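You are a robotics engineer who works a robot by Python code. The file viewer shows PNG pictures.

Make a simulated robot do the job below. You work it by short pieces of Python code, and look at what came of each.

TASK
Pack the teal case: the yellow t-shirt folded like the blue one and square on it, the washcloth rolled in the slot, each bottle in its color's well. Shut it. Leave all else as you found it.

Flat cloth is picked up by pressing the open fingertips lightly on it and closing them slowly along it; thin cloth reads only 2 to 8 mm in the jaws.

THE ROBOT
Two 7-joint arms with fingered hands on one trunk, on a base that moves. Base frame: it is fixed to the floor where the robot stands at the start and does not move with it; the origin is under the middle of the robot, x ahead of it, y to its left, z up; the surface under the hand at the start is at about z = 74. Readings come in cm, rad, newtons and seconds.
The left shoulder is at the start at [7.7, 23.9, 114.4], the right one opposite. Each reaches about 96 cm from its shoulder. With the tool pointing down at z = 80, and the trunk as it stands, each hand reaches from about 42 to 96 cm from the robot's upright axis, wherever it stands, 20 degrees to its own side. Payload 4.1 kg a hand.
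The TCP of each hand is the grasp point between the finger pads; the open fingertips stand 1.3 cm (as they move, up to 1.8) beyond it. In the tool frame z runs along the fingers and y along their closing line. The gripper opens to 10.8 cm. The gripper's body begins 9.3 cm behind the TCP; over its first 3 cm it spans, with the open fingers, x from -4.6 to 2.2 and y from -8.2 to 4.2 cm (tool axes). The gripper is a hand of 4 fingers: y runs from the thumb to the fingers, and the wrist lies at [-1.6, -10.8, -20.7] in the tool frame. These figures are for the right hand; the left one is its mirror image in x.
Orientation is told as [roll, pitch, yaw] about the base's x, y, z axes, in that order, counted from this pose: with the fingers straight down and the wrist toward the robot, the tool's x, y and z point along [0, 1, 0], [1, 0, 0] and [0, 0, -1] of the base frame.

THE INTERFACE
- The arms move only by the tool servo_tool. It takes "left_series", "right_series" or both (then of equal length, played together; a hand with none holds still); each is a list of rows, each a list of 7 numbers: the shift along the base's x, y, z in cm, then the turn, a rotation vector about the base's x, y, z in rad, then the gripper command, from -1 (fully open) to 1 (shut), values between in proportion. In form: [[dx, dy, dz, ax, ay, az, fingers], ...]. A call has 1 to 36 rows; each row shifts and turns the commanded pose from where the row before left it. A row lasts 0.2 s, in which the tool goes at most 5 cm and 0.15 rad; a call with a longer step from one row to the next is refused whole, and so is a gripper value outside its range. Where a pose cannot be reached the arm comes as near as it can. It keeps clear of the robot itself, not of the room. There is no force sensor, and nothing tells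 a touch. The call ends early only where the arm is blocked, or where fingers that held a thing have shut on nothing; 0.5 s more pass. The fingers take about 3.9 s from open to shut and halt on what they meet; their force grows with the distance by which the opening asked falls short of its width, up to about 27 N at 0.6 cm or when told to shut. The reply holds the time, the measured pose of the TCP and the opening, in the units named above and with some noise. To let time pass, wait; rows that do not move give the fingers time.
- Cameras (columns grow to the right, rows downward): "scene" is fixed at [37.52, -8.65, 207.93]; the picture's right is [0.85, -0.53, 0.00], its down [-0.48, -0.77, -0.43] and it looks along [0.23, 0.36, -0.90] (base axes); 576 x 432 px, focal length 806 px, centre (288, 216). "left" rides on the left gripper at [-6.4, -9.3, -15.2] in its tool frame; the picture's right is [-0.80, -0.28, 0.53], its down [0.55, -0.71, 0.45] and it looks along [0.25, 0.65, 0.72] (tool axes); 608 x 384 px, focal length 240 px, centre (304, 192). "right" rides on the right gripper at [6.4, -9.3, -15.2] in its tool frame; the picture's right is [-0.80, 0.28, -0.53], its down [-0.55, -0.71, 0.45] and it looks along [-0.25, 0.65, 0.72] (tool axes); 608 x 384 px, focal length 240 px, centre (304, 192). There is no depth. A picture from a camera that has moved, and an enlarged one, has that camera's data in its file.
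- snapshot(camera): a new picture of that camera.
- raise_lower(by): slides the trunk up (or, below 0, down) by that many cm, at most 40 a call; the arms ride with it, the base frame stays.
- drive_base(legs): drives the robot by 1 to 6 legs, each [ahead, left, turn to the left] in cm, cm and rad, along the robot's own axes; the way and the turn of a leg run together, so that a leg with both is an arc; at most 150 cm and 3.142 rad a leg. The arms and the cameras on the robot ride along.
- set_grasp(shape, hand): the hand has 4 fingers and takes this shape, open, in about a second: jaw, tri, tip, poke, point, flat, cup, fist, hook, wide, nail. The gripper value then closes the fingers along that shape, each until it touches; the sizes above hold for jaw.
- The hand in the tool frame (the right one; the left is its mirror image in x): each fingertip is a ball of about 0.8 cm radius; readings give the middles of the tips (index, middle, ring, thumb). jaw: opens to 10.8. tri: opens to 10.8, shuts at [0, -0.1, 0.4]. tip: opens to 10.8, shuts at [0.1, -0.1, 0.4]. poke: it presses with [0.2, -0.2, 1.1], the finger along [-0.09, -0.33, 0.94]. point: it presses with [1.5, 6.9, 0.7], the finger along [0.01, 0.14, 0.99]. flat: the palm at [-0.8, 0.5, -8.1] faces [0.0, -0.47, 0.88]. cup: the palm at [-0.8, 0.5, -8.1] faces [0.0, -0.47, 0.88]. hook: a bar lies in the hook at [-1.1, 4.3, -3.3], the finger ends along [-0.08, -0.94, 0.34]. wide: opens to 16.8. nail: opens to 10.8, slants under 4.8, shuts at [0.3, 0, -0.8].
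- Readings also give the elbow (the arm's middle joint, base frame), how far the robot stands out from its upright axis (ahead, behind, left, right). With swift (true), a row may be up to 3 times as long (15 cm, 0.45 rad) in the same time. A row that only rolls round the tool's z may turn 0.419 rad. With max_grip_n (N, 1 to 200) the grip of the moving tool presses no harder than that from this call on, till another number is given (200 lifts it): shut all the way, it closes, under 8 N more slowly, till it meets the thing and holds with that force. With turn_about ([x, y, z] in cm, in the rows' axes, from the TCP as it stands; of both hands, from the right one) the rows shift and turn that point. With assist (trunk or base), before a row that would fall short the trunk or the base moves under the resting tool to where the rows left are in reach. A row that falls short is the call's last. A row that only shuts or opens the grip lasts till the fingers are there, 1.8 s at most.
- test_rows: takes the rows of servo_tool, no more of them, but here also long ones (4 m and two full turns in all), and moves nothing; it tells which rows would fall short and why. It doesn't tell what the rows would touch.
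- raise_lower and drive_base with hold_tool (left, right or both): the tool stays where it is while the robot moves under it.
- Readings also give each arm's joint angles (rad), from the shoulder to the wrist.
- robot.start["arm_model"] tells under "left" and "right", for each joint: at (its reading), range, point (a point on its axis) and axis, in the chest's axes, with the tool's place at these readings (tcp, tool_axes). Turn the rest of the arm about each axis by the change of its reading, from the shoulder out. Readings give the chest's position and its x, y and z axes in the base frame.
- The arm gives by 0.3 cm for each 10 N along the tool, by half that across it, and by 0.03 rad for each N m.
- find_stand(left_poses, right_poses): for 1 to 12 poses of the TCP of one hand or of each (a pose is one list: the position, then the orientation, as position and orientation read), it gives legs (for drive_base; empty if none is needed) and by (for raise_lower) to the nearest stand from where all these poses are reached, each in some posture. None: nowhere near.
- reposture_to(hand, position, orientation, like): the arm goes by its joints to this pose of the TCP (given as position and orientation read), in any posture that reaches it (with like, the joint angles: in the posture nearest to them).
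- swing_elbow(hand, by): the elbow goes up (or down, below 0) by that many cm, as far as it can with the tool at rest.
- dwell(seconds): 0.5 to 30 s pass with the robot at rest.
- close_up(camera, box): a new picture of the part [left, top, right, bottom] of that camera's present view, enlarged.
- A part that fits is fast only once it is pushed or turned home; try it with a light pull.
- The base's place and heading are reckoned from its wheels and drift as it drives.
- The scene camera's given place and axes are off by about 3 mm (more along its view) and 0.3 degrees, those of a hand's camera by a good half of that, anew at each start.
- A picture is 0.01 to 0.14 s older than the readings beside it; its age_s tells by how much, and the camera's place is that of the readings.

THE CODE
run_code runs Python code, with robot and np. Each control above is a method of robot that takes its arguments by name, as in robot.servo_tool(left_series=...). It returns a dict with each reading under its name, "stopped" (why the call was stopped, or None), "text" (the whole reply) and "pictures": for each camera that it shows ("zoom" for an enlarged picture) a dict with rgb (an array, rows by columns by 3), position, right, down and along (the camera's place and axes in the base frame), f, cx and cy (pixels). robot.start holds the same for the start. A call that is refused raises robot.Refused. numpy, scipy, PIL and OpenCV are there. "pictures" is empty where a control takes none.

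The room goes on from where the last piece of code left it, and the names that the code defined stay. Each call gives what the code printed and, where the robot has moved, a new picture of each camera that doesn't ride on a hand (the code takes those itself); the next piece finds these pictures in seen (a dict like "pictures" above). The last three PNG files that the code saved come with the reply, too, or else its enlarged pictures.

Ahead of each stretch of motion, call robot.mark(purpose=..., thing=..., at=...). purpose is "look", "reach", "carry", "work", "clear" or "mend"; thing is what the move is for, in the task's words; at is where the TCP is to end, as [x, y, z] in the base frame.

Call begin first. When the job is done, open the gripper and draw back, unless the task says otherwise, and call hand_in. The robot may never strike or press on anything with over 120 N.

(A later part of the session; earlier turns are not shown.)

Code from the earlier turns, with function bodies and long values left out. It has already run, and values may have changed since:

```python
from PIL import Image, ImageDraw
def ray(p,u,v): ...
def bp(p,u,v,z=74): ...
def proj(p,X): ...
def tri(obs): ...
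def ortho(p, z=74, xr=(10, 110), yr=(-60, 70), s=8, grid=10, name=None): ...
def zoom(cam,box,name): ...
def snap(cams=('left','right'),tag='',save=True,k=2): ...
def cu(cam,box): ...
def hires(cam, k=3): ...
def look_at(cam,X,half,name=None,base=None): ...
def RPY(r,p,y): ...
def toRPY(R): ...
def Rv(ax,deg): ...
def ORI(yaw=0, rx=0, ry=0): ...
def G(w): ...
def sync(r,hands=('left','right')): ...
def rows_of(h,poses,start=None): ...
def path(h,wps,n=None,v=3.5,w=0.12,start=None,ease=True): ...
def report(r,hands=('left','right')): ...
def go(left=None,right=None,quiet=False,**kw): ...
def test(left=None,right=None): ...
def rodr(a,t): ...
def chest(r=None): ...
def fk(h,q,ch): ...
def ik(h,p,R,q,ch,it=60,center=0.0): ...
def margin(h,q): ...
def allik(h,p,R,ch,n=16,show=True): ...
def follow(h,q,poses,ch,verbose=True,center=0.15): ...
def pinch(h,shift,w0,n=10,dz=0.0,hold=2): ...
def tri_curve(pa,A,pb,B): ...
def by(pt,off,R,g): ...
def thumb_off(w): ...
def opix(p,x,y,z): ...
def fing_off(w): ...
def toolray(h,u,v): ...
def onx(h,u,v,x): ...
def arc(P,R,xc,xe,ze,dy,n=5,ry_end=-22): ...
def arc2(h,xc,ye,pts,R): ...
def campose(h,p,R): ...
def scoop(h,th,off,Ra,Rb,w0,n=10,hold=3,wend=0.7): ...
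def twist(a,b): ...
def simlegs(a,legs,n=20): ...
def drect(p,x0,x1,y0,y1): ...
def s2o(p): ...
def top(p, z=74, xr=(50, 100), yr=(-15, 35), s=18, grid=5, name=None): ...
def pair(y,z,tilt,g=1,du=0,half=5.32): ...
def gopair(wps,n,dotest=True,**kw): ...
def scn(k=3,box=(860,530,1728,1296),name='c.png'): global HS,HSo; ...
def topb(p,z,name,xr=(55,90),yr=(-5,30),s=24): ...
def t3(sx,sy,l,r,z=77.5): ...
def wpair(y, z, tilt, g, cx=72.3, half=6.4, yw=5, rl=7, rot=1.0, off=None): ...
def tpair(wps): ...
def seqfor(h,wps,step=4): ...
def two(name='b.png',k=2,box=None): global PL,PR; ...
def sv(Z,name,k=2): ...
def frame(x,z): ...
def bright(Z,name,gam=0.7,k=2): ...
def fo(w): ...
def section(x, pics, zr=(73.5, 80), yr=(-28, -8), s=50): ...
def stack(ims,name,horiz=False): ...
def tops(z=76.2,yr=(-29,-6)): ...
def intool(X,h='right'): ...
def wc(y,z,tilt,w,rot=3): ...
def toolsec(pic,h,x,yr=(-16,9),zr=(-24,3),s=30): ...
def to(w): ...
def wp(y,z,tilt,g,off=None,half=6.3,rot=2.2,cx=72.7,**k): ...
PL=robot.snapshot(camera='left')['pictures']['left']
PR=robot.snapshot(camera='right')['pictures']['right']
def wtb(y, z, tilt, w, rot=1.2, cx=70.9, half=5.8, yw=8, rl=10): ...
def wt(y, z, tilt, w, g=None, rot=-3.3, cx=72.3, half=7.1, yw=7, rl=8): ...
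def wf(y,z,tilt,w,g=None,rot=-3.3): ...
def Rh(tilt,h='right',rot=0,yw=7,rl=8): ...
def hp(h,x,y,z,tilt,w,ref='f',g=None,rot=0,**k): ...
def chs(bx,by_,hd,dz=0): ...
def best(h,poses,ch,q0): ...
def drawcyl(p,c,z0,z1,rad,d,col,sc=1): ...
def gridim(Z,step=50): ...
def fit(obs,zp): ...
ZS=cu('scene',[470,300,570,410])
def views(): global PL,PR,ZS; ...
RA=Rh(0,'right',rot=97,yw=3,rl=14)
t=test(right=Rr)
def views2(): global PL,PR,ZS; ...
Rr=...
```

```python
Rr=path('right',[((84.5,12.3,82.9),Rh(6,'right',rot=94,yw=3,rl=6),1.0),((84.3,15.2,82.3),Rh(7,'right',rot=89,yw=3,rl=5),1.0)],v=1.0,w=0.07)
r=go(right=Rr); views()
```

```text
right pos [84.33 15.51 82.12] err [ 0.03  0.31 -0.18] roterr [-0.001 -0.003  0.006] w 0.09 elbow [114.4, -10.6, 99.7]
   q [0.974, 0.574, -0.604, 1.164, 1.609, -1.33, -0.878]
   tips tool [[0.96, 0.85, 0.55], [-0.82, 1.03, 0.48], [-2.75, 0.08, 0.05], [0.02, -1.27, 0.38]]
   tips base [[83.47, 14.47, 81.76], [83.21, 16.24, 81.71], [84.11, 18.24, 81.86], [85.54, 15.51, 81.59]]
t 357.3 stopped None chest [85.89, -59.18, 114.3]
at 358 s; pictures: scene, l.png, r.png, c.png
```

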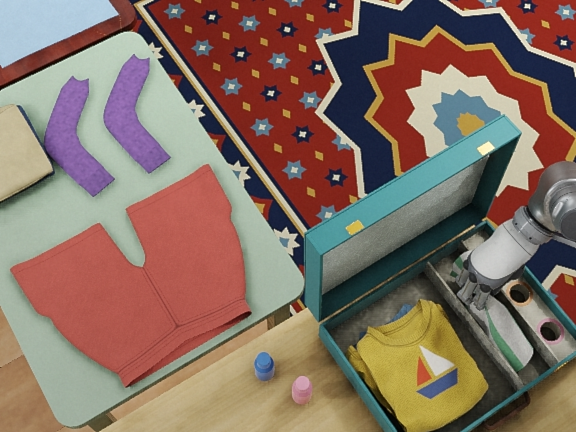

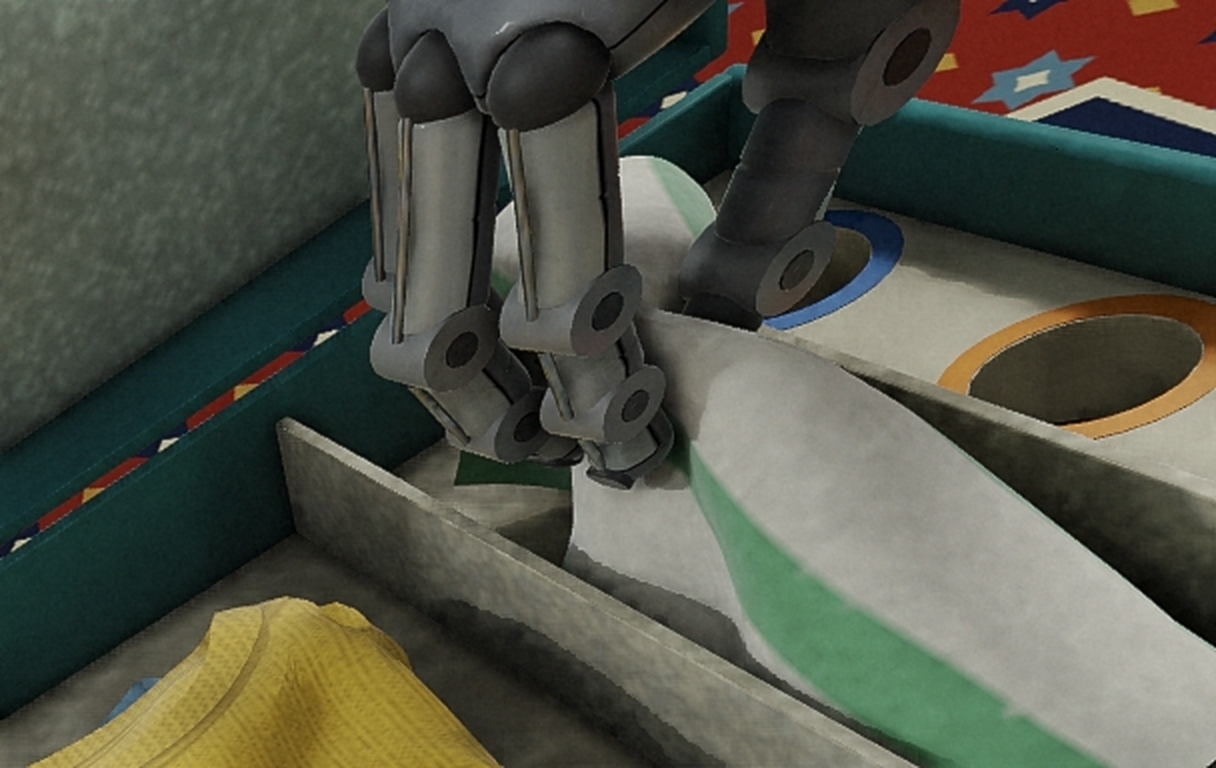

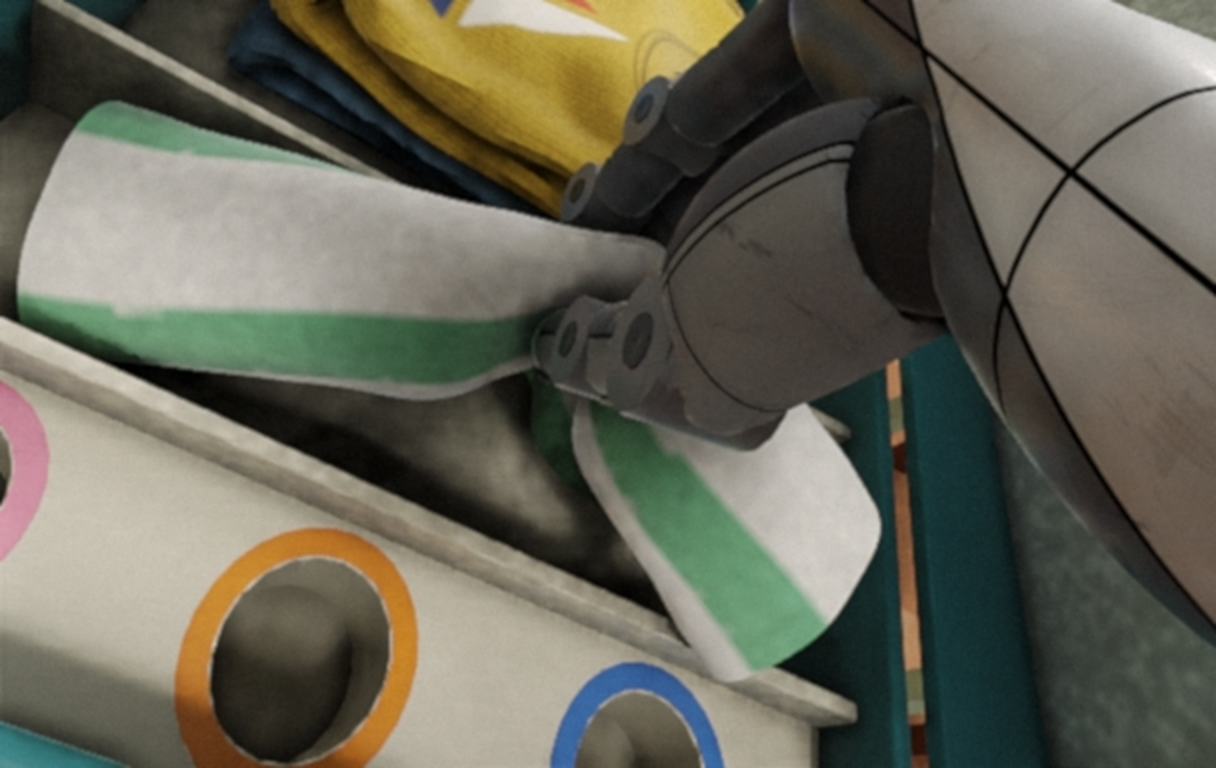

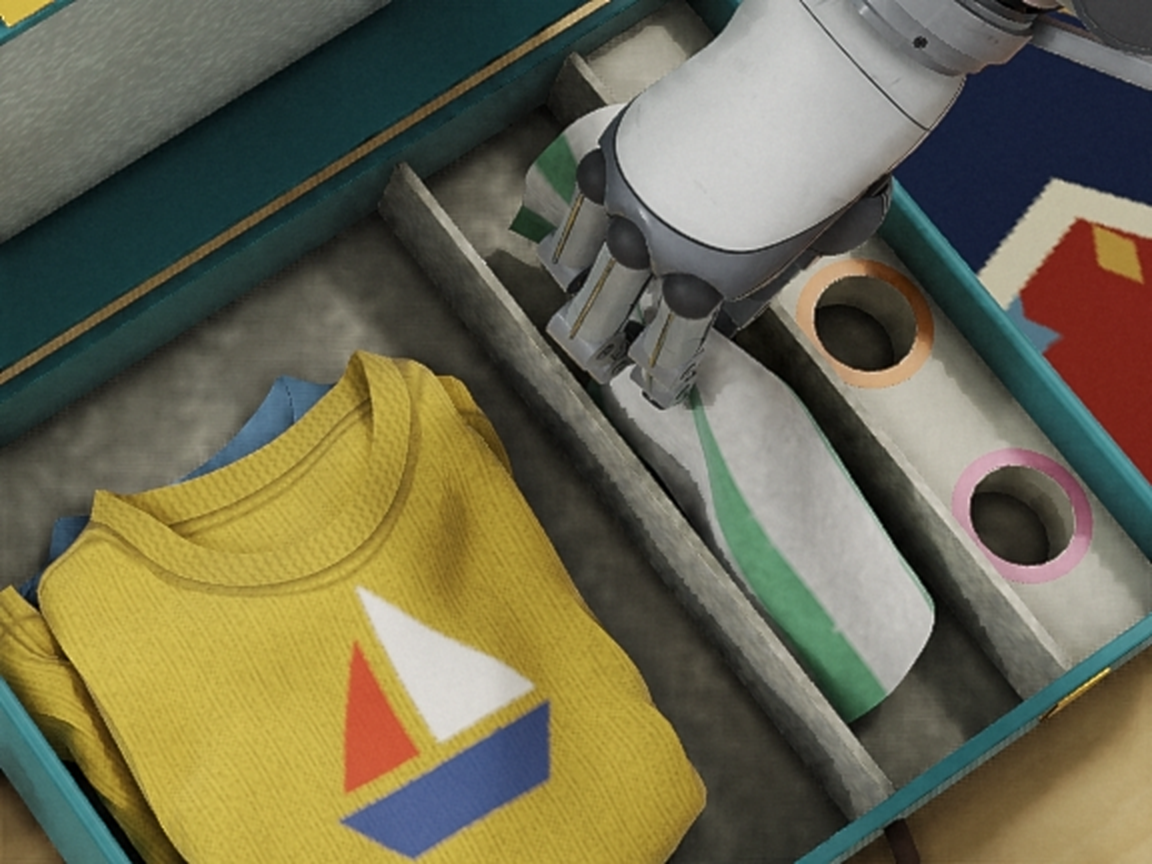

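```python
print('far corner',tri([(PL,456/2,485/2),(ZS,510/2,229/2)]))
print('near end',tri([(PR,105/2,102/2),(ZS,860/2,716/2)]),tri([(PR,20/2,298/2),(ZS,935/2,620/2)]))
print('far top',tri([(PR,822/2,625/2),(PL,648/2,157/2)]), [np.round(bp(PR,720/2,675/2,z),1) for z in (78,80,82)])
print('mid',[np.round(bp(ZS,592/2,380/2,z),1) for z in (75,76,77)],[np.round(bp(PL,567/2,562/2,z),1) for z in (76,77,78)])
Za=s2o(cu('scene',[450,255,540,375])); bright(Za,'c.png',0.55)
Zb=cu('right',[220,215,400,340]); bright(Zb,'r.png',0.5)
```

```text
far corner (array([84.35053651, 22.92607553, 75.84069252]), [array([-0.2,  0.3]), array([0.1, 0. ])])
near end (array([83.6516106 ,  3.03654951, 78.01734751]), [array([-0.8, -0.2]), array([-0.6, -0.2])]) (array([88.19807795,  4.57755533, 76.64417538]), [array([-3.5, -0.4]), array([-2. , -0.9])])
far top (array([88.85533904, 22.02634337, 82.90235047]), [array([0.5, 0. ]), array([0.4, 0.3])]) [array([88.8, 23.1, 78. ]), array([89.5, 21.7, 80. ]), array([90.2, 20.4, 82. ])]
mid [array([83.9, 17.2, 75. ]), array([83.5, 17. , 76. ]), array([83.2, 16.8, 77. ])] [array([84.2, 17.8, 76. ]), array([83.6, 16.9, 77. ]), array([83. , 15.9, 78. ])]
at 358 s; pictures: c.png, r.png
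```

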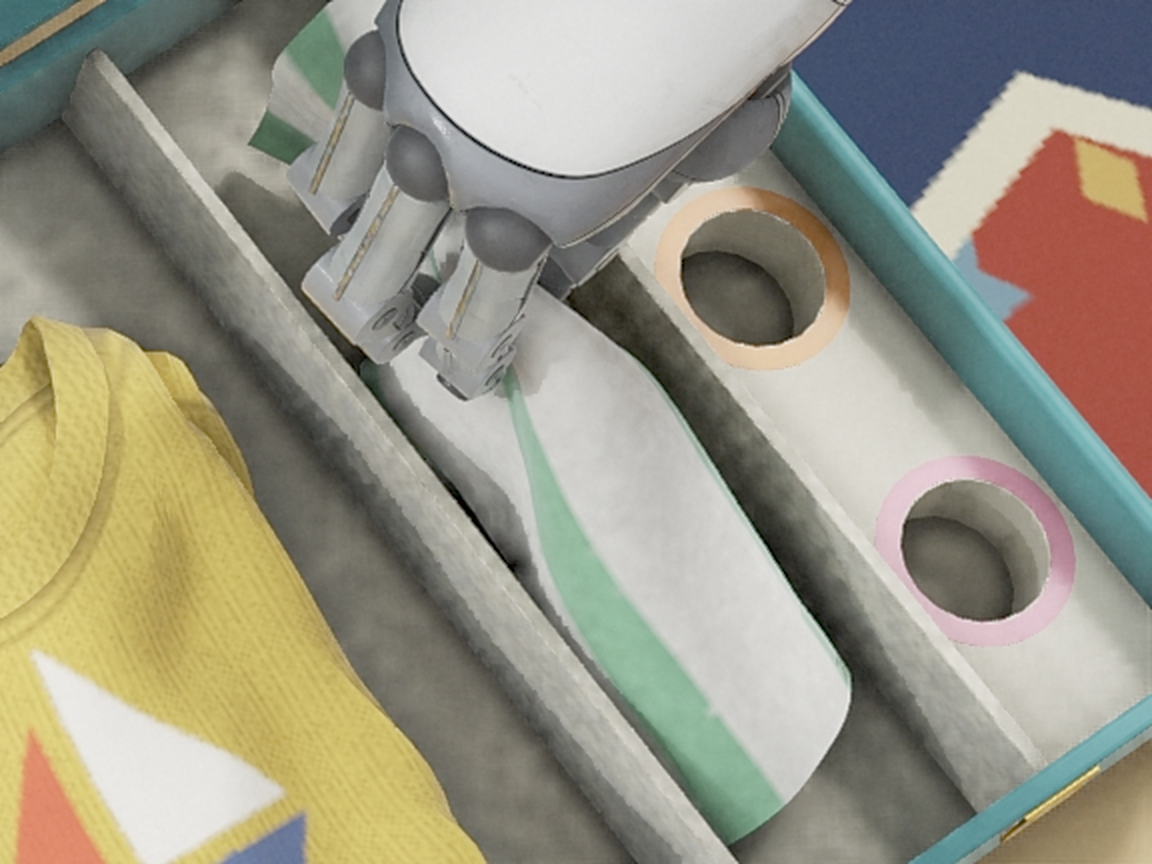

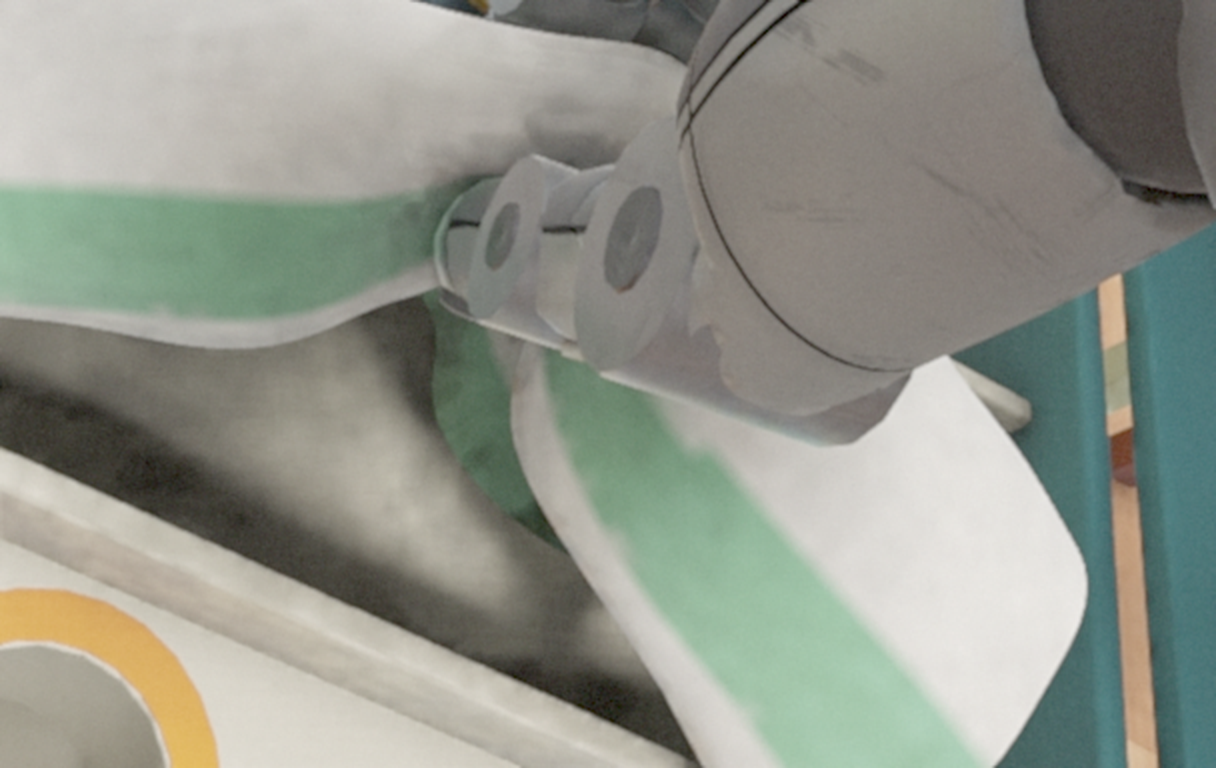

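```python
Rr=path('right',[((86.8,14.9,81.9),Rh(7,'right',rot=93,yw=3,rl=5),1.0),((86.8,14.8,80.7),Rh(8,'right',rot=96,yw=3,rl=5),1.0),((84.9,14.5,80.0),Rh(8,'right',rot=112,yw=3,rl=6),1.0)],v=0.9,w=0.08)
t=test(right=Rr)
if 'every row' in t['text']:
    r=go(right=Rr); views()
```

```text
every row is in reach
right fingertips at the last pose, as now bent (base frame): [[84.6, 13.5, 79.5], [83.6, 15.1, 79.3], [83.7, 17.1, 79.5], [86.1, 15.2, 79.2]]
right pos [84.95 14.78 79.79] err [ 0.05  0.28 -0.21] roterr [ 0.002 -0.001 -0.004] w 0.09 elbow [106.1, -8.5, 103.7]
   q [1.155, 0.414, -0.618, 0.644, 1.698, -1.625, -1.447]
   tips tool [[0.96, 0.85, 0.55], [-1.02, 0.95, 0.58], [-2.75, 0.08, 0.05], [0.02, -1.27, 0.38]]
   tips base [[84.55, 13.48, 79.46], [83.61, 15.22, 79.26], [83.69, 17.21, 79.49], [86.07, 15.23, 79.24]]
t 360.3 stopped None chest [85.87, -59.17, 114.3]
at 361 s; pictures: scene, l.png, r.png, c.png
```

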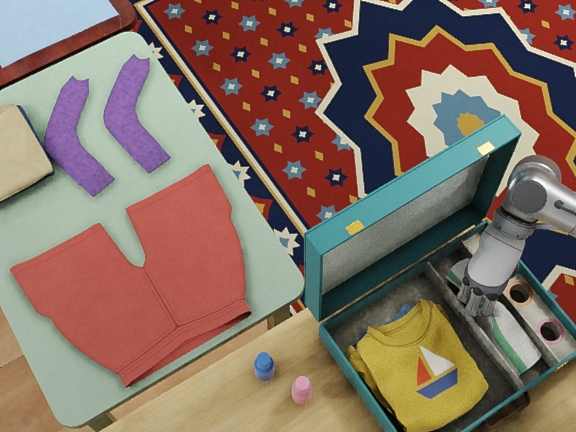

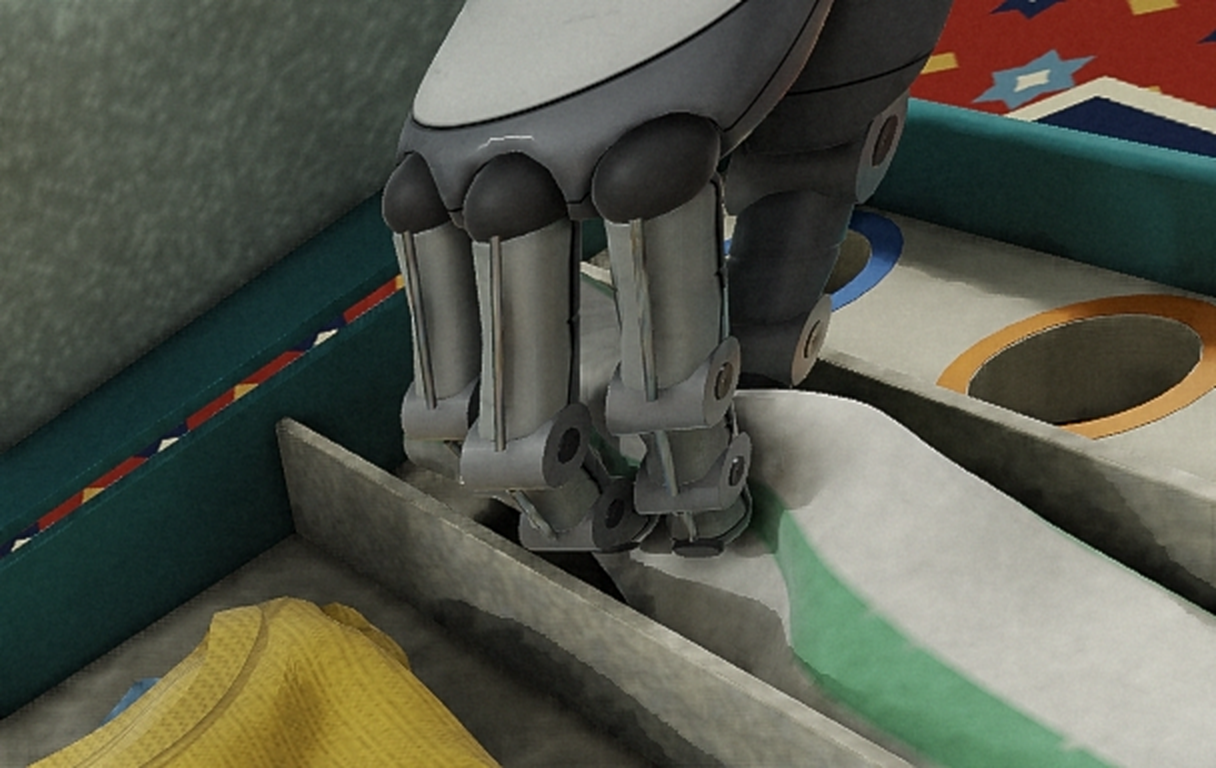

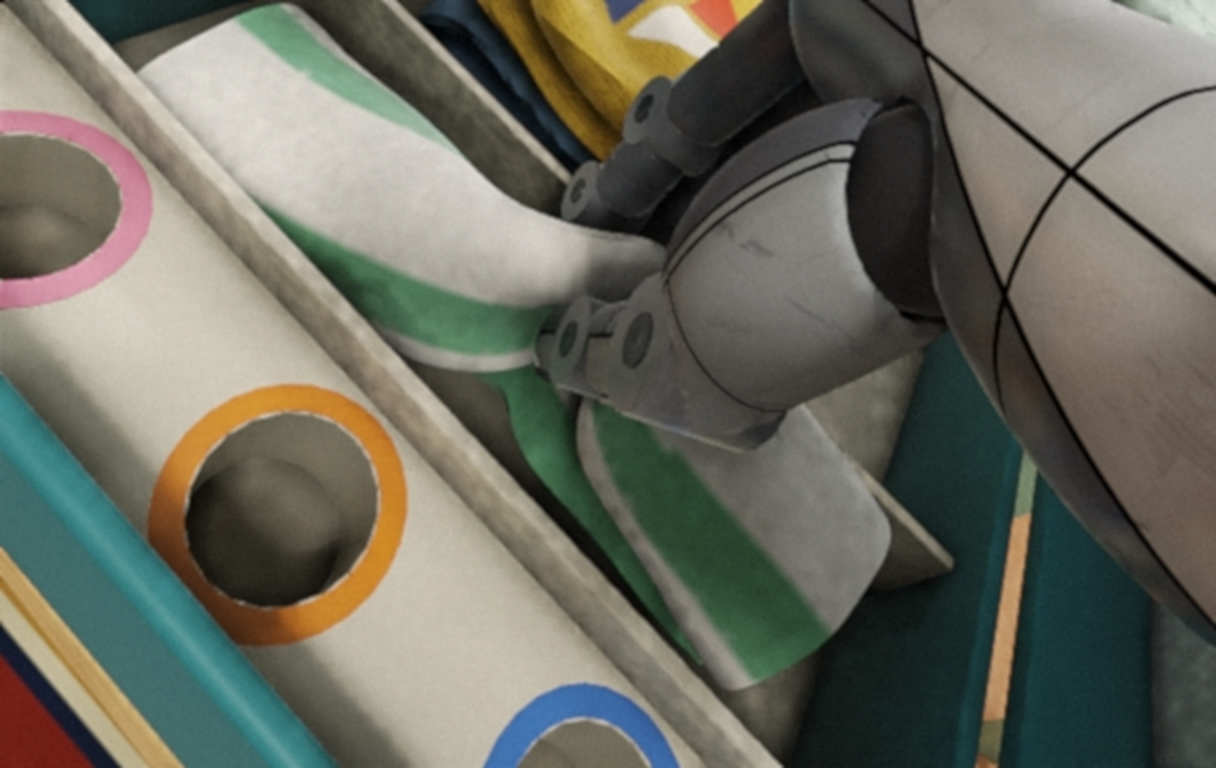

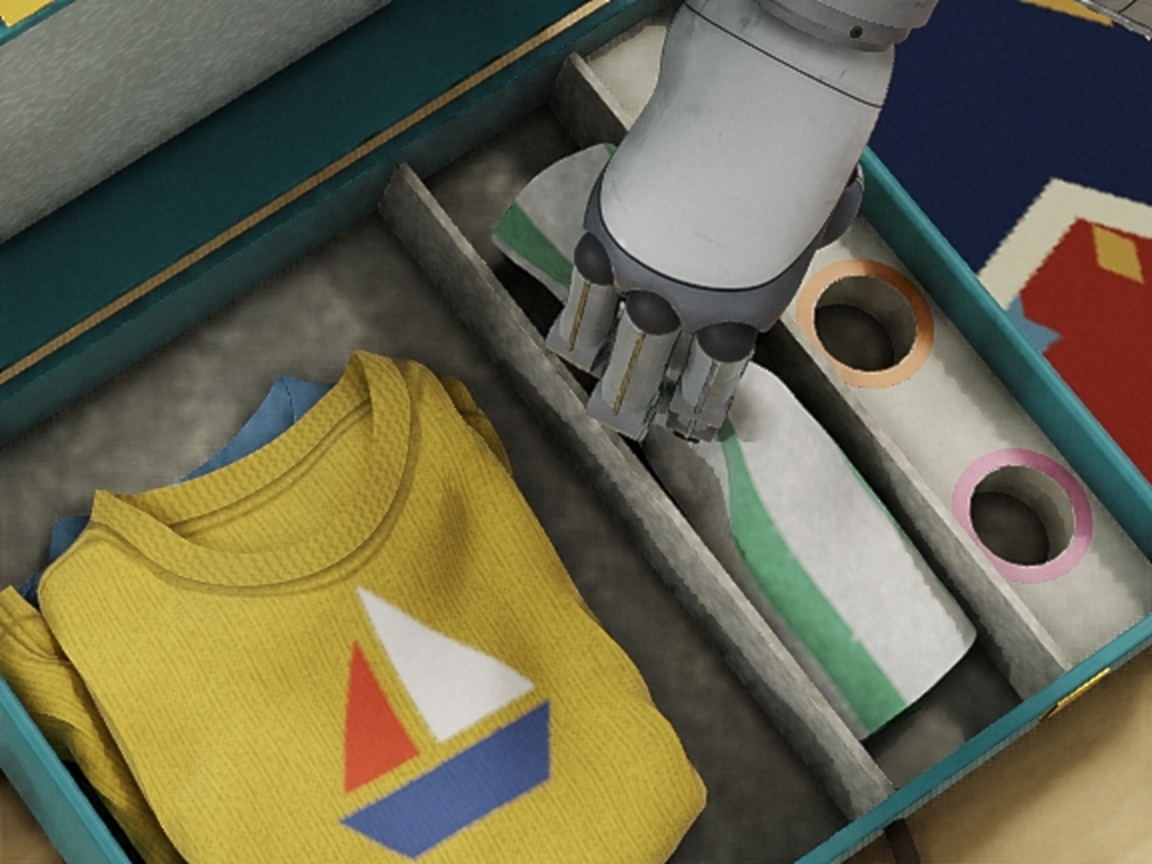

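```python
RE=Rh(8,'right',rot=102,yw=3,rl=5)
r=go(right=path('right',[((85.3,14.5,79.5),RE,1.0)],n=4),quiet=True)
robot.mark(purpose='clear',thing='rolled washcloth',at=[86,13,88])
r=go(right=[((85.3,14.5,79.5),RE,G(1.6))]+path('right',[((85.3,14.5,80.6),RE,G(3.6)),((85.8,13.5,87),Rh(8,'right',rot=97,yw=3,rl=3),G(4.2))],start=(np.array([85.3,14.5,79.5]),RE,G(1.6)),v=2.0))
views()
```

```text
right pos [85.87 13.82 86.85] err [ 0.07  0.32 -0.15] roterr [0.003 0.001 0.001] w 4.18 elbow [116.8, -10.5, 101.4]
   q [0.986, 0.648, -0.578, 1.274, 1.693, -1.419, -0.925]
   tips tool [[0.78, 2.77, 0.37], [-0.93, 2.8, 0.42], [-2.75, 2.9, 0.0], [-0.23, -2.94, 0.28]]
   tips base [[83.26, 12.55, 86.91], [82.92, 14.22, 86.8], [82.55, 16.02, 87.15], [88.66, 14.54, 86.14]]
t 365.1 stopped None chest [85.93, -59.2, 114.35]
at 365 s; pictures: scene, l.png, r.png, c.png
```

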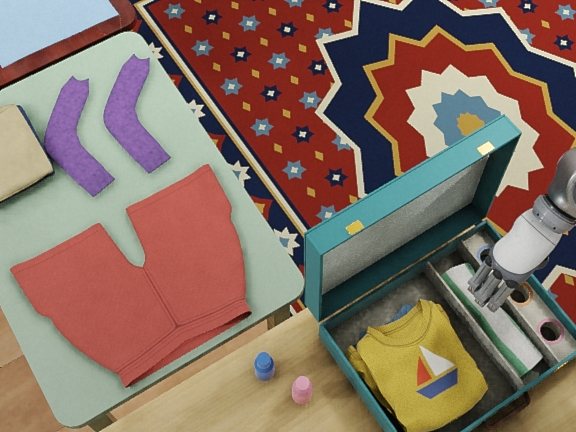

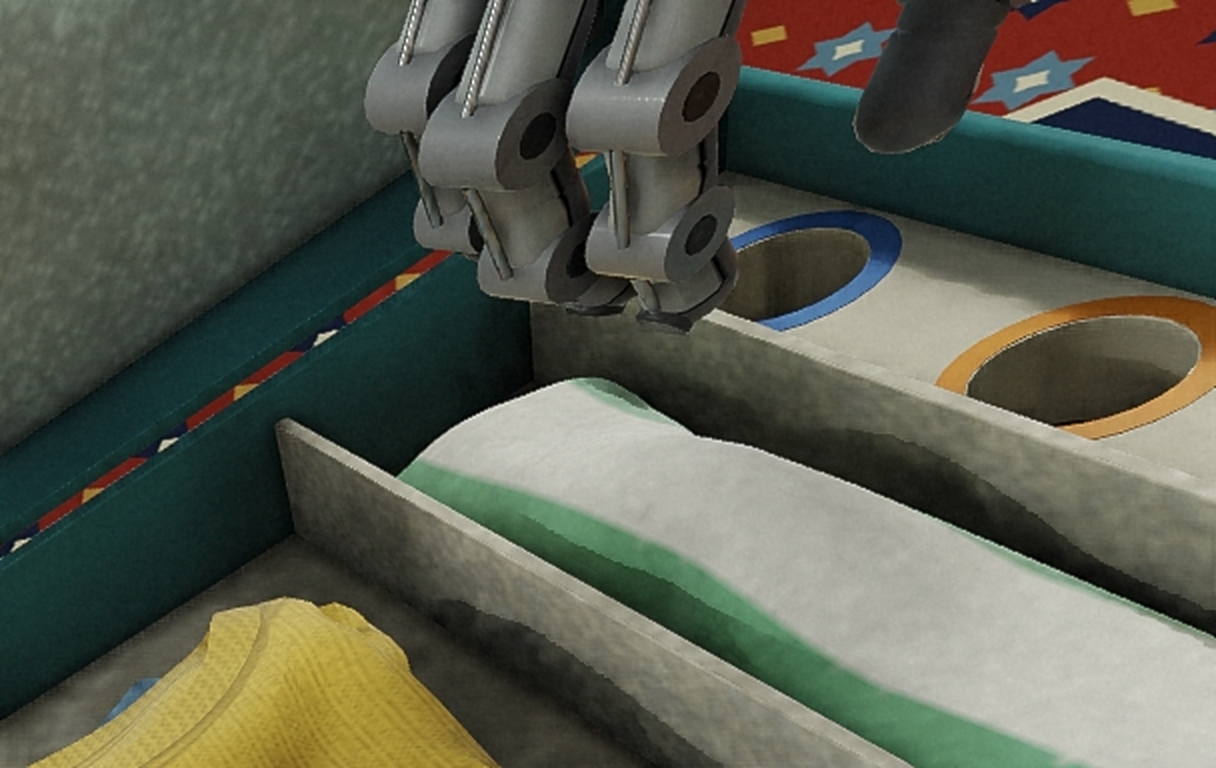

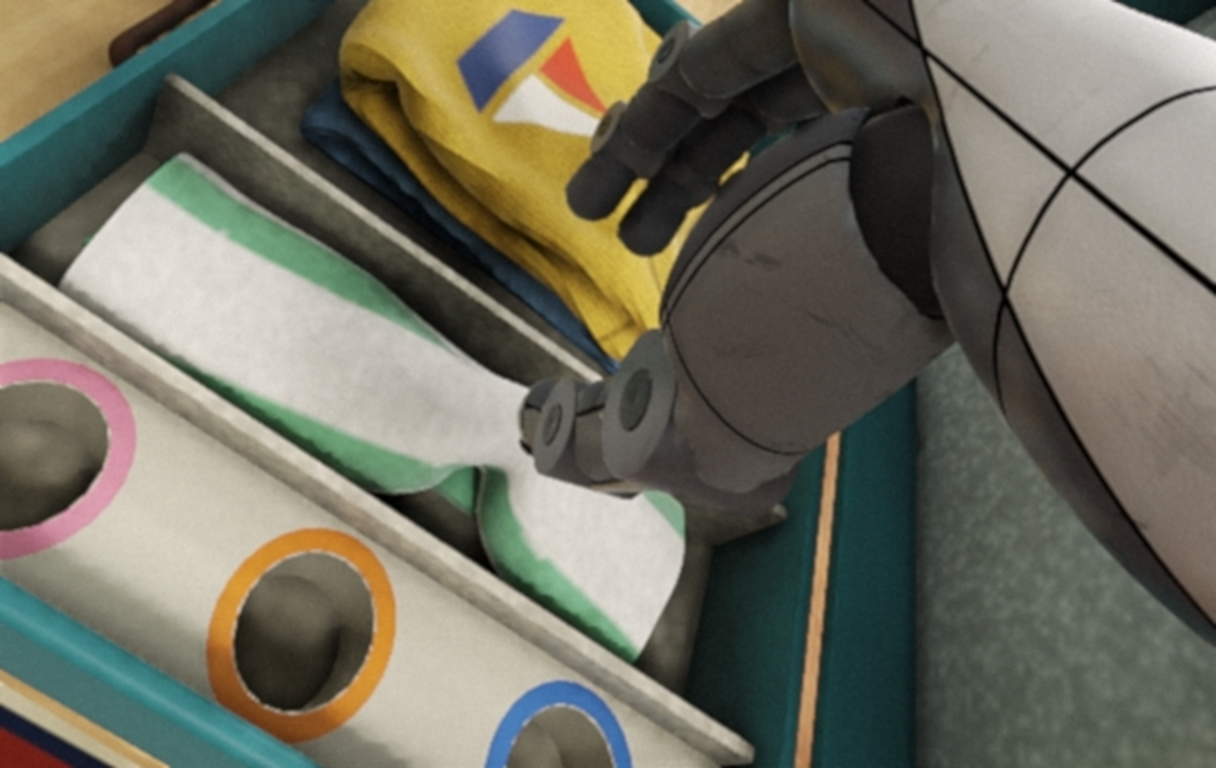

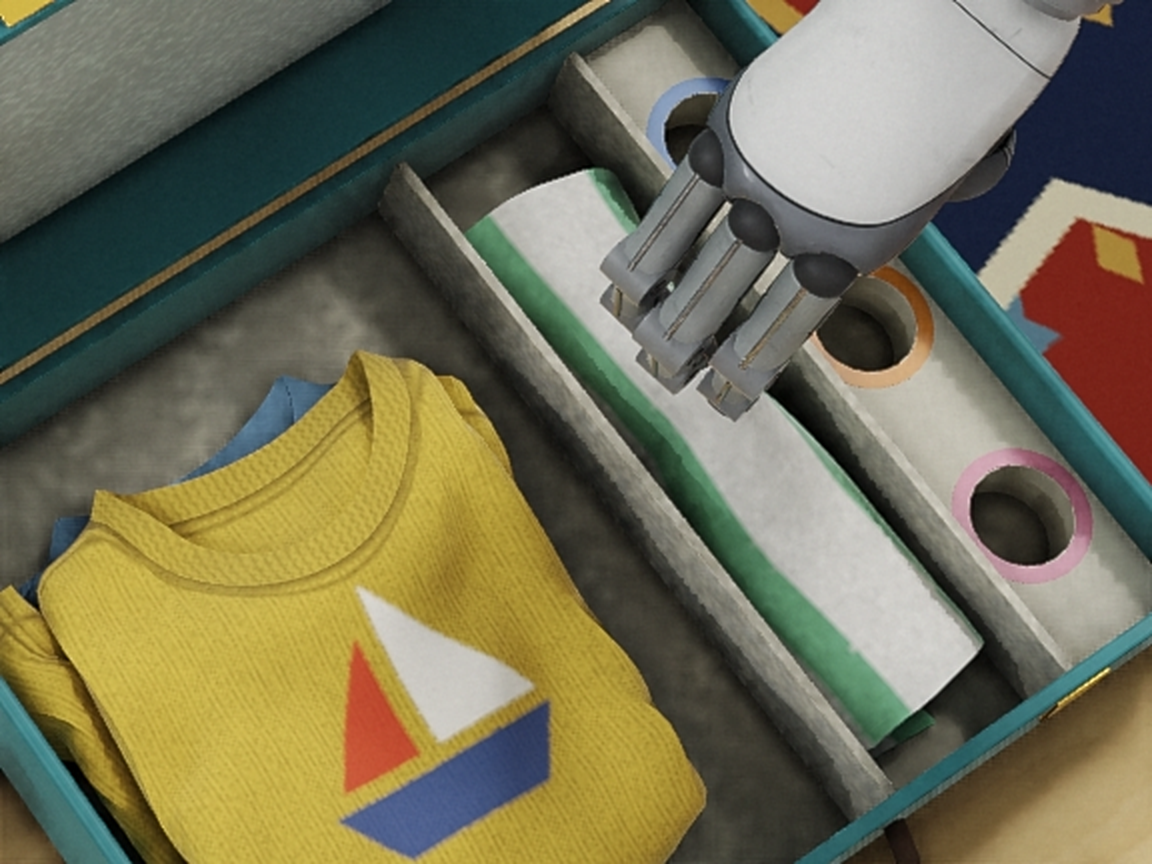

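```python
Za=s2o(cu('scene',[505,340,555,390])); bright(Za,'c.png',0.6)
Zb=cu('right',[135,180,215,250]); bright(Zb,'r.png',0.6)
Zc=cu('right',[245,260,345,350]); bright(Zc,'l.png',0.6)
print('near: stripe inner edge',tri([(PR,146/2,181/2),(ZS,909/2,712/2)]))
print('near: stripe outer',tri([(PR,183/2,154/2),(ZS,872/2,748/2)]))
print('near +x',tri([(PR,60/2,287/2),(ZS,983/2,645/2)]))
print('notch',tri([(PR,226/2,231/2),(ZS,848/2,650/2),(PL,1070/2,757/2)]))
print('far thumb stripe',tri([(PR,637/2,660/2),(ZS,590/2,169/2),(PL,574/2,379/2)]))
print('far finger stripe',tri([(PR,685/2,510/2),(ZS,490/2,214/2),(PL,418/2,459/2)]))
print('flap corner',bp(ZS,934/2,722/2,74.7),bp(ZS,895/2,742/2,74.7))
```

```text
near: stripe inner edge (array([85.19276333,  2.31211344, 77.84765768]), [array([0.4, 0.2]), array([0.2, 0.3])])
near: stripe outer (array([83.53832139,  2.0798644 , 77.49869978]), [array([-1.2, -0.5]), array([-1.2, -0.6])])
near +x (array([88.82391478,  3.02048064, 77.25456187]), [array([-1.4, -0.4]), array([-1.1, -0.4])])
notch (array([84.92592083,  4.9051832 , 77.79264062]), [array([-1.6, -0.2]), array([ 2.9, -0.5]), array([-10.1,   2. ])])
far thumb stripe (array([87.50704702, 22.9820325 , 77.12539504]), [array([-0.2,  1.3]), array([0.8, 1.2]), array([-2.4, -0. ])])
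far finger stripe (array([83.09916197, 22.75171864, 78.00987929]), [array([1., 5.]), array([2.1, 6.6]), array([-5.4, -2.5])])
flap corner [86.92461321  1.89403815 74.7       ] [85.40442638  1.99839168 74.7       ]
at 365 s; pictures: c.png, r.png, l.png
```

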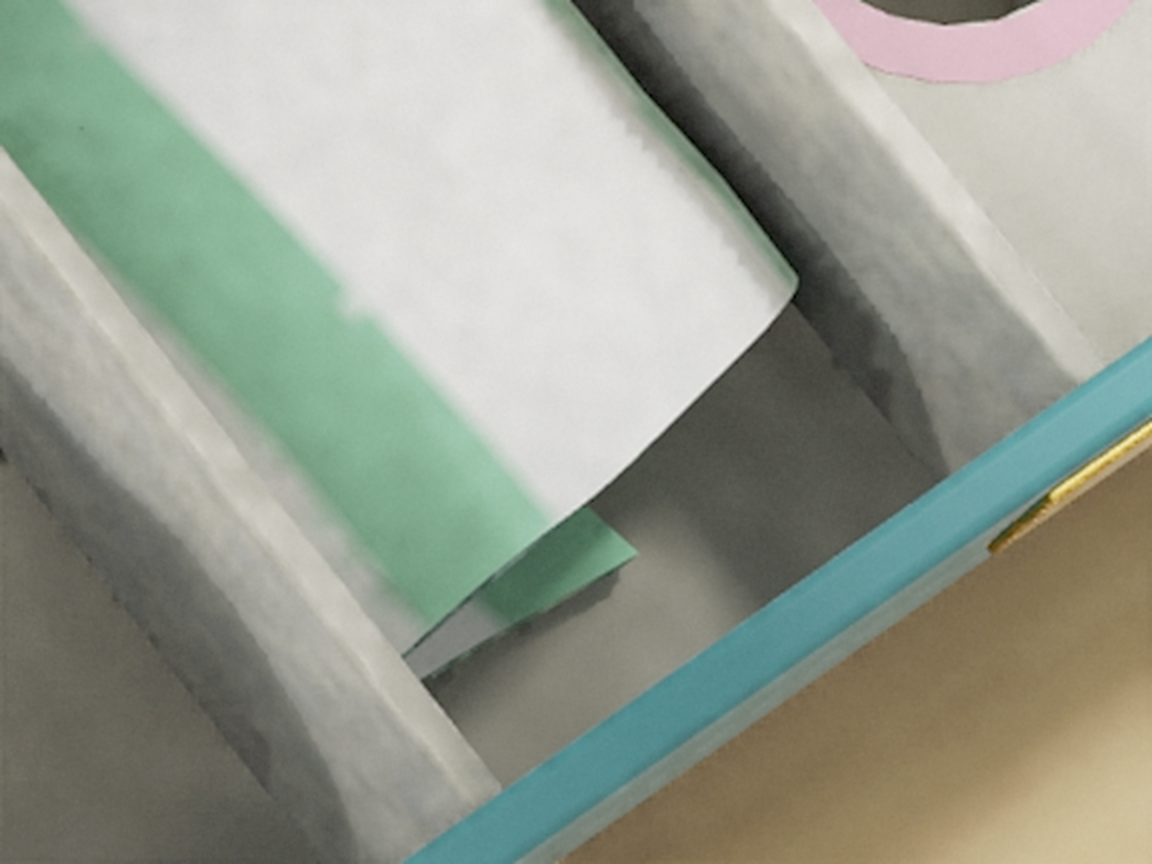

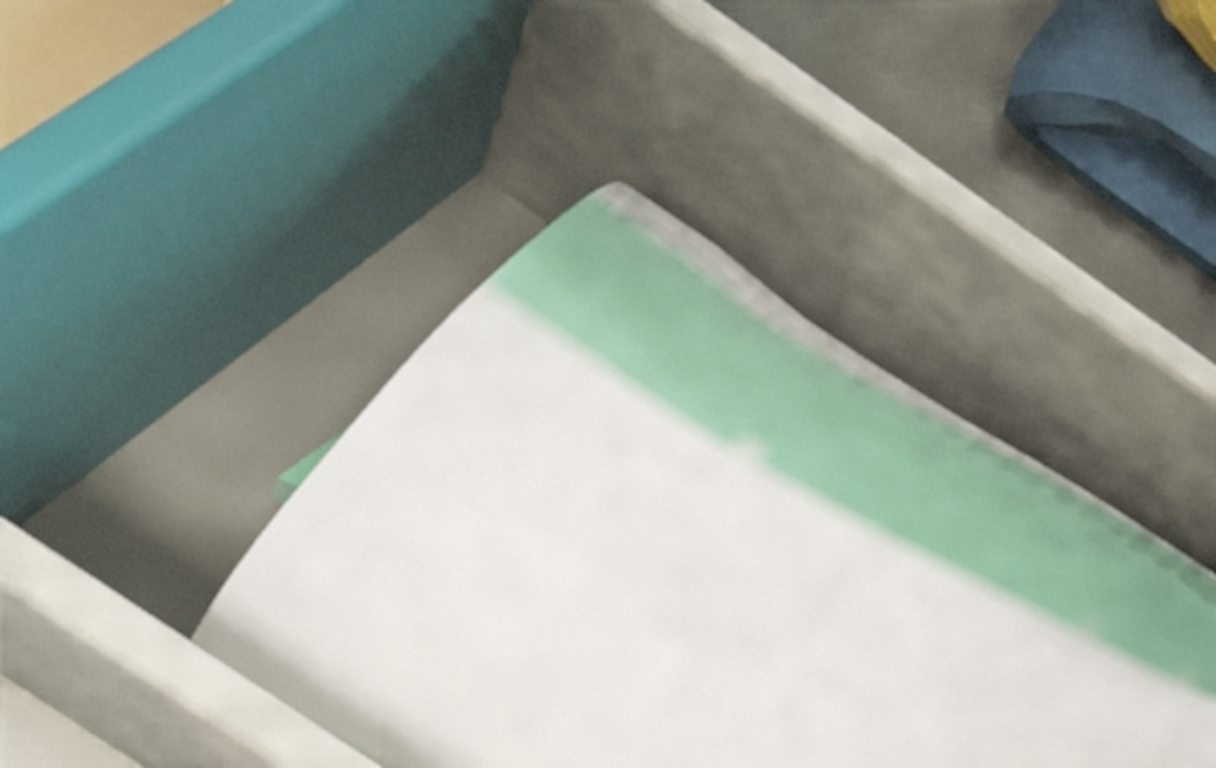

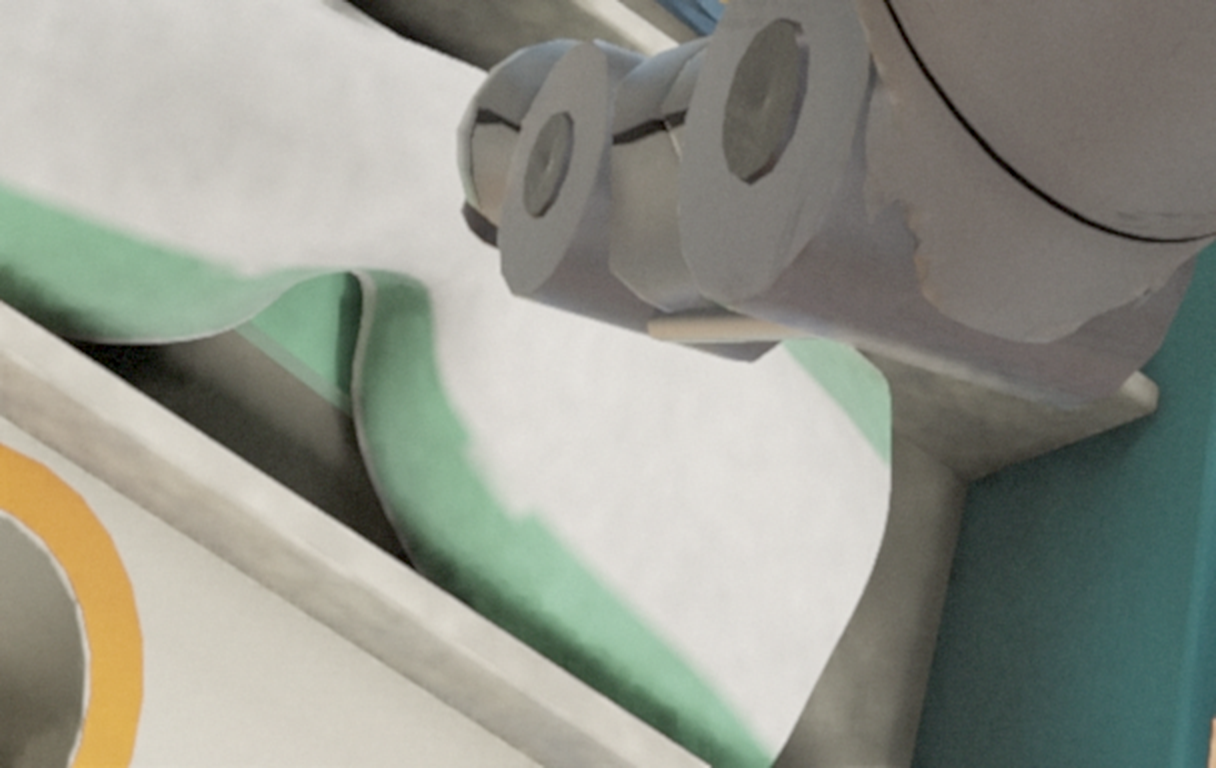

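```python
import time
def rodsim(X0,fing,T,mucc,muw,B=9.,muf=1.2,dt=0.008,th=0.22,W=3.5,snaps=6):
    # X0 (S,N,2); fing(t)->(S,K,2) ball centres
    X=X0.copy(); S,N,_=X.shape; h=22/(N-1); V=np.zeros_like(X); m=h
    ks,kc=2500.,500.; mucc=np.array(mucc)[:,None,None]; muw=np.array(muw)[:,None]
    ii,jj=np.meshgrid(np.arange(N),np.arange(N-1),indexing='ij'); far=(np.abs(ii-jj-0.5)>2.6)
    Tc=np.zeros((S,N)); Tw=np.zeros((3,S,N)); K=fing(0).shape[1]; Tf=np.zeros((S,N,K)); out=[]; n=int(T/dt); si=np.arange(S)[:,None]
    mcc=mucc[:,:,0]
    for it in range(n):
        t=it*dt; F=np.zeros_like(X); F[...,1]-=h
        e=X[:,1:]-X[:,:-1]; L=np.linalg.norm(e,axis=2); u=e/L[...,None]; nr=np.stack([-u[...,1],u[...,0]],-1)
        f=(ks*(L-h)+8*((V[:,1:]-V[:,:-1])*u).sum(2))[...,None]*u; F[:,:-1]+=f; F[:,1:]-=f
        a=np.arctan2(u[:,:-1,0]*u[:,1:,1]-u[:,:-1,1]*u[:,1:,0],(u[:,:-1]*u[:,1:]).sum(2)); M=B*a/h
        Mm=np.zeros((S,N-1)); Mm[:,:-1]+=M; Mm[:,1:]-=M; f=(Mm/L)[...,None]*nr; F[:,1:]+=f; F[:,:-1]-=f
        if it%5==0:
            d=X[:,:,None]-X[:,None,:-1]; s=np.clip((d*e[:,None]).sum(3)/L[:,None]**2,0,1); dd=np.linalg.norm(d-s[...,None]*e[:,None],axis=3); dd[:,~far]=9; J=dd.argmin(2)
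        ej=e[si,J]; d=X-X[si,J]; s=np.clip((d*ej).sum(2)/(ej*ej).sum(2),0,1); d=d-s[...,None]*ej; D=np.linalg.norm(d,axis=2)+1e-9; nn=d/D[...,None]; tt=np.stack([-nn[...,1],nn[...,0]],-1)
        vr=V-(V[si,J]*(1-s[...,None])+V[si,J+1]*s[...,None]); Fn=np.maximum(kc*(th-D)-4*(vr*nn).sum(2),0)*(D<th)
        Tc=np.clip(Tc-kc*0.6*(vr*tt).sum(2)*dt,-mcc*Fn,mcc*Fn); f=Fn[...,None]*nn+Tc[...,None]*tt; F+=f
        np.add.at(F,(si,J),-f*(1-s[...,None])); np.add.at(F,(si,J+1),-f*s[...,None])
        for k,(ax,sg,c) in enumerate(((1,1,0),(0,1,-W),(0,-1,W))):
            pen=th/2-sg*(X[...,ax]-c); Fn=np.maximum(kc*pen-4*sg*V[...,ax],0)*(pen>0)
            Tw[k]=np.clip(Tw[k]-kc*0.6*V[...,1-ax]*dt,-muw*Fn,muw*Fn); F[...,ax]+=sg*Fn; F[...,1-ax]+=Tw[k]
        C=fing(t); Cv=(fing(t+dt)-C)/dt; d=X[:,:,None]-C[:,None]; D=np.linalg.norm(d,axis=3); nn=d/D[...,None]; tt=np.stack([-nn[...,1],nn[...,0]],-1); vr=V[:,:,None]-Cv[:,None]
        pen=0.8+th/2-D; Fn=np.maximum(kc*pen-4*(vr*nn).sum(3),0)*(pen>0); Tf=np.clip(Tf-kc*0.6*(vr*tt).sum(3)*dt,-muf*Fn,muf*Fn); F+=(Fn[...,None]*nn+Tf[...,None]*tt).sum(2)
        V+=dt*(F/m-1.0*V); X+=dt*V
        if (it+1)%(n//snaps)==0: out.append((X.copy(),C.copy()))
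    return out
def turns(X):
    c=(X.max(0)+X.min(0))/2; a=np.unwrap(np.arctan2(*(X-c).T[::-1])); e=np.diff(X,axis=0); b=np.unwrap(np.arctan2(e[:,1],e[:,0]))
    return abs(a[-1]-a[0])/2/np.pi,abs(b[-1]-b[0])/2/np.pi
def spiral(edge=1.0,N=34):
    # stadium spiral, starts at the flap's edge on the floor heading -x
    pts=[]; 
    def arc(cx,cz,r,a0,a1): return [(cx+r*np.cos(a),cz+r*np.sin(a)) for a in np.linspace(a0,a1,30)]
    pts=[(edge,0.11)]+arc(-1.4,1.81,1.7,-np.pi/2,-1.5*np.pi)+arc(1.5,1.925,1.585,np.pi/2,-np.pi/2)+arc(-1.4,1.81,1.47,-np.pi/2,-1.5*np.pi)+[(1,3.28)]
    P=np.array(pts); s=np.r_[0,np.cumsum(np.linalg.norm(np.diff(P,axis=0),axis=1))]; q=np.linspace(0,22,N)
    return np.c_[np.interp(q,s,P[:,0]),np.interp(q,s,P[:,1])]
def drawsim(out,name,labels=None,sc=20):
    S=out[0][0].shape[0]; im=Image.new('RGB',(len(out)*8*sc,S*int(6.5*sc)),'white'); d=ImageDraw.Draw(im)
    for k,(X,C) in enumerate(out):
        for s in range(S):
            f=lambda p:((p[0]+4+8*k)*sc,(s*6.5+6.2-p[1])*sc)
            d.line([f((-3.5,4.1)),f((-3.5,0)),f((3.5,0)),f((3.5,4.1))],fill='gray'); d.line([f(p) for p in X[s]],fill='green',width=2); x,y=f(X[s,0]); d.ellipse([x-3,y-3,x+3,y+3],fill='red')
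            for c in C[s]:
                if c[1]<6: x,y=f(c); d.ellipse([x-.8*sc,y-.8*sc,x+.8*sc,y+.8*sc],outline='black')
            d.text(f((-3.8,6.1)),(labels[s]+' ' if labels and k==0 else '')+'%.2f %.2f'%turns(X[s]),fill='blue')
    im.save(name)
t0=time.time()
mus=[(0.5,0.5),(0.9,0.5),(0.5,0.9),(0.9,0.9)]
X0=np.repeat(spiral()[None],4,0); far_=np.tile([[0,20.]],(4,1,1))
outs=[rodsim(X0,lambda t:far_,16,[m[0] for m in mus],[m[1] for m in mus],B=B,snaps=1)[0] for B in (5,9,14,22)]
drawsim(outs,'t1.png'); print(time.time()-t0)
for o_ in outs: print(np.round(o_[0][3].max(0)-o_[0][3].min(0),2))
```

```text
3.0492427349090576
[6.76 2.62]
[6.35 3.35]
[6.01 3.92]
[5.75 4.44]
at 365 s; pictures: t1.png
```

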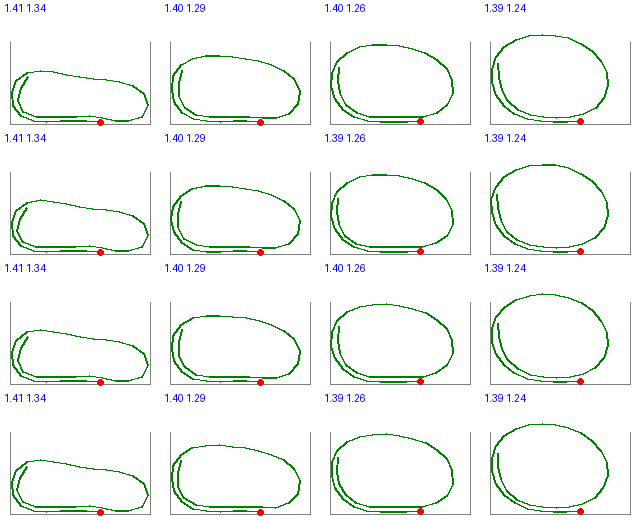

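```python
Xr=outs[1][0].copy()
def traj(*balls):
    def f(t):
        return np.array([[np.interp(t,[b[0] for b in B_],[b[1] for b in B_]),np.interp(t,[b[0] for b in B_],[b[2] for b in B_])] for B_ in balls])
    return f
away=[(0,0,20),(1,0,20)]
strat={
 'F1 clamp':traj([(0,2.6,4.5),(15,2.6,1.2),(35,0.0,1.2),(50,0.0,6),(60,0,8)],away),
 'F2 hover':traj([(0,2.6,4.5),(15,2.6,1.6),(35,-0.4,1.6),(50,0.0,6),(60,0,8)],away),
 'Z1 push':traj([(0,-2.6,4.8),(15,-2.6,1.6),(35,0.4,1.6),(50,0.0,6),(60,0,8)],away),
 'top drag':traj([(0,-1.5,4.8),(12,-1.5,2.6),(35,2.0,2.2),(50,2.0,6),(60,2,8)],away),
 'squeeze':traj([(0,2.6,4.5),(15,2.6,1.7),(35,1.0,1.7),(42,2.0,2.5),(50,2.5,6),(60,2.5,8)],[(0,-2.6,4.5),(15,-2.6,1.7),(35,-1.0,1.7),(42,-2.0,2.5),(50,-2.5,6),(60,-2.5,8)]),
}
def runall(strat,Xr,mus=mus,T=64,snaps=8,name='t1.png',**k):
    ks=list(strat); X0=np.concatenate([Xr]*len(ks)); 
    fing=lambda t:np.concatenate([np.repeat(strat[k][None](t) if False else strat[k](t)[None],len(mus),0) for k in ks])
    out=rodsim(X0,fing,T,[m[0] for m in mus]*len(ks),[m[1] for m in mus]*len(ks),snaps=snaps,**k)
    for i,k in enumerate(ks): print(k,['%.2f/%.2f'%turns(out[-1][0][i*len(mus)+j]) for j in range(len(mus))])
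    drawsim(out,name,[f'{k} {m}' for k in ks for m in mus],sc=14); return out
t0=time.time(); out=runall(strat,Xr); print(time.time()-t0)
```

```text
F1 clamp ['1.40/1.29', '1.40/1.29', '1.40/1.29', '1.40/1.29']
F2 hover ['1.40/1.29', '1.40/1.29', '1.40/1.29', '1.40/1.29']
Z1 push ['1.40/1.27', '1.41/1.27', '1.40/1.28', '1.40/1.29']
top drag ['1.40/1.29', '1.40/1.29', '1.40/1.28', '1.40/1.29']
squeeze ['1.40/1.26', '1.41/1.27', '1.41/1.28', '1.40/1.29']
7.864634275436401
at 365 s; pictures: t1.png
```

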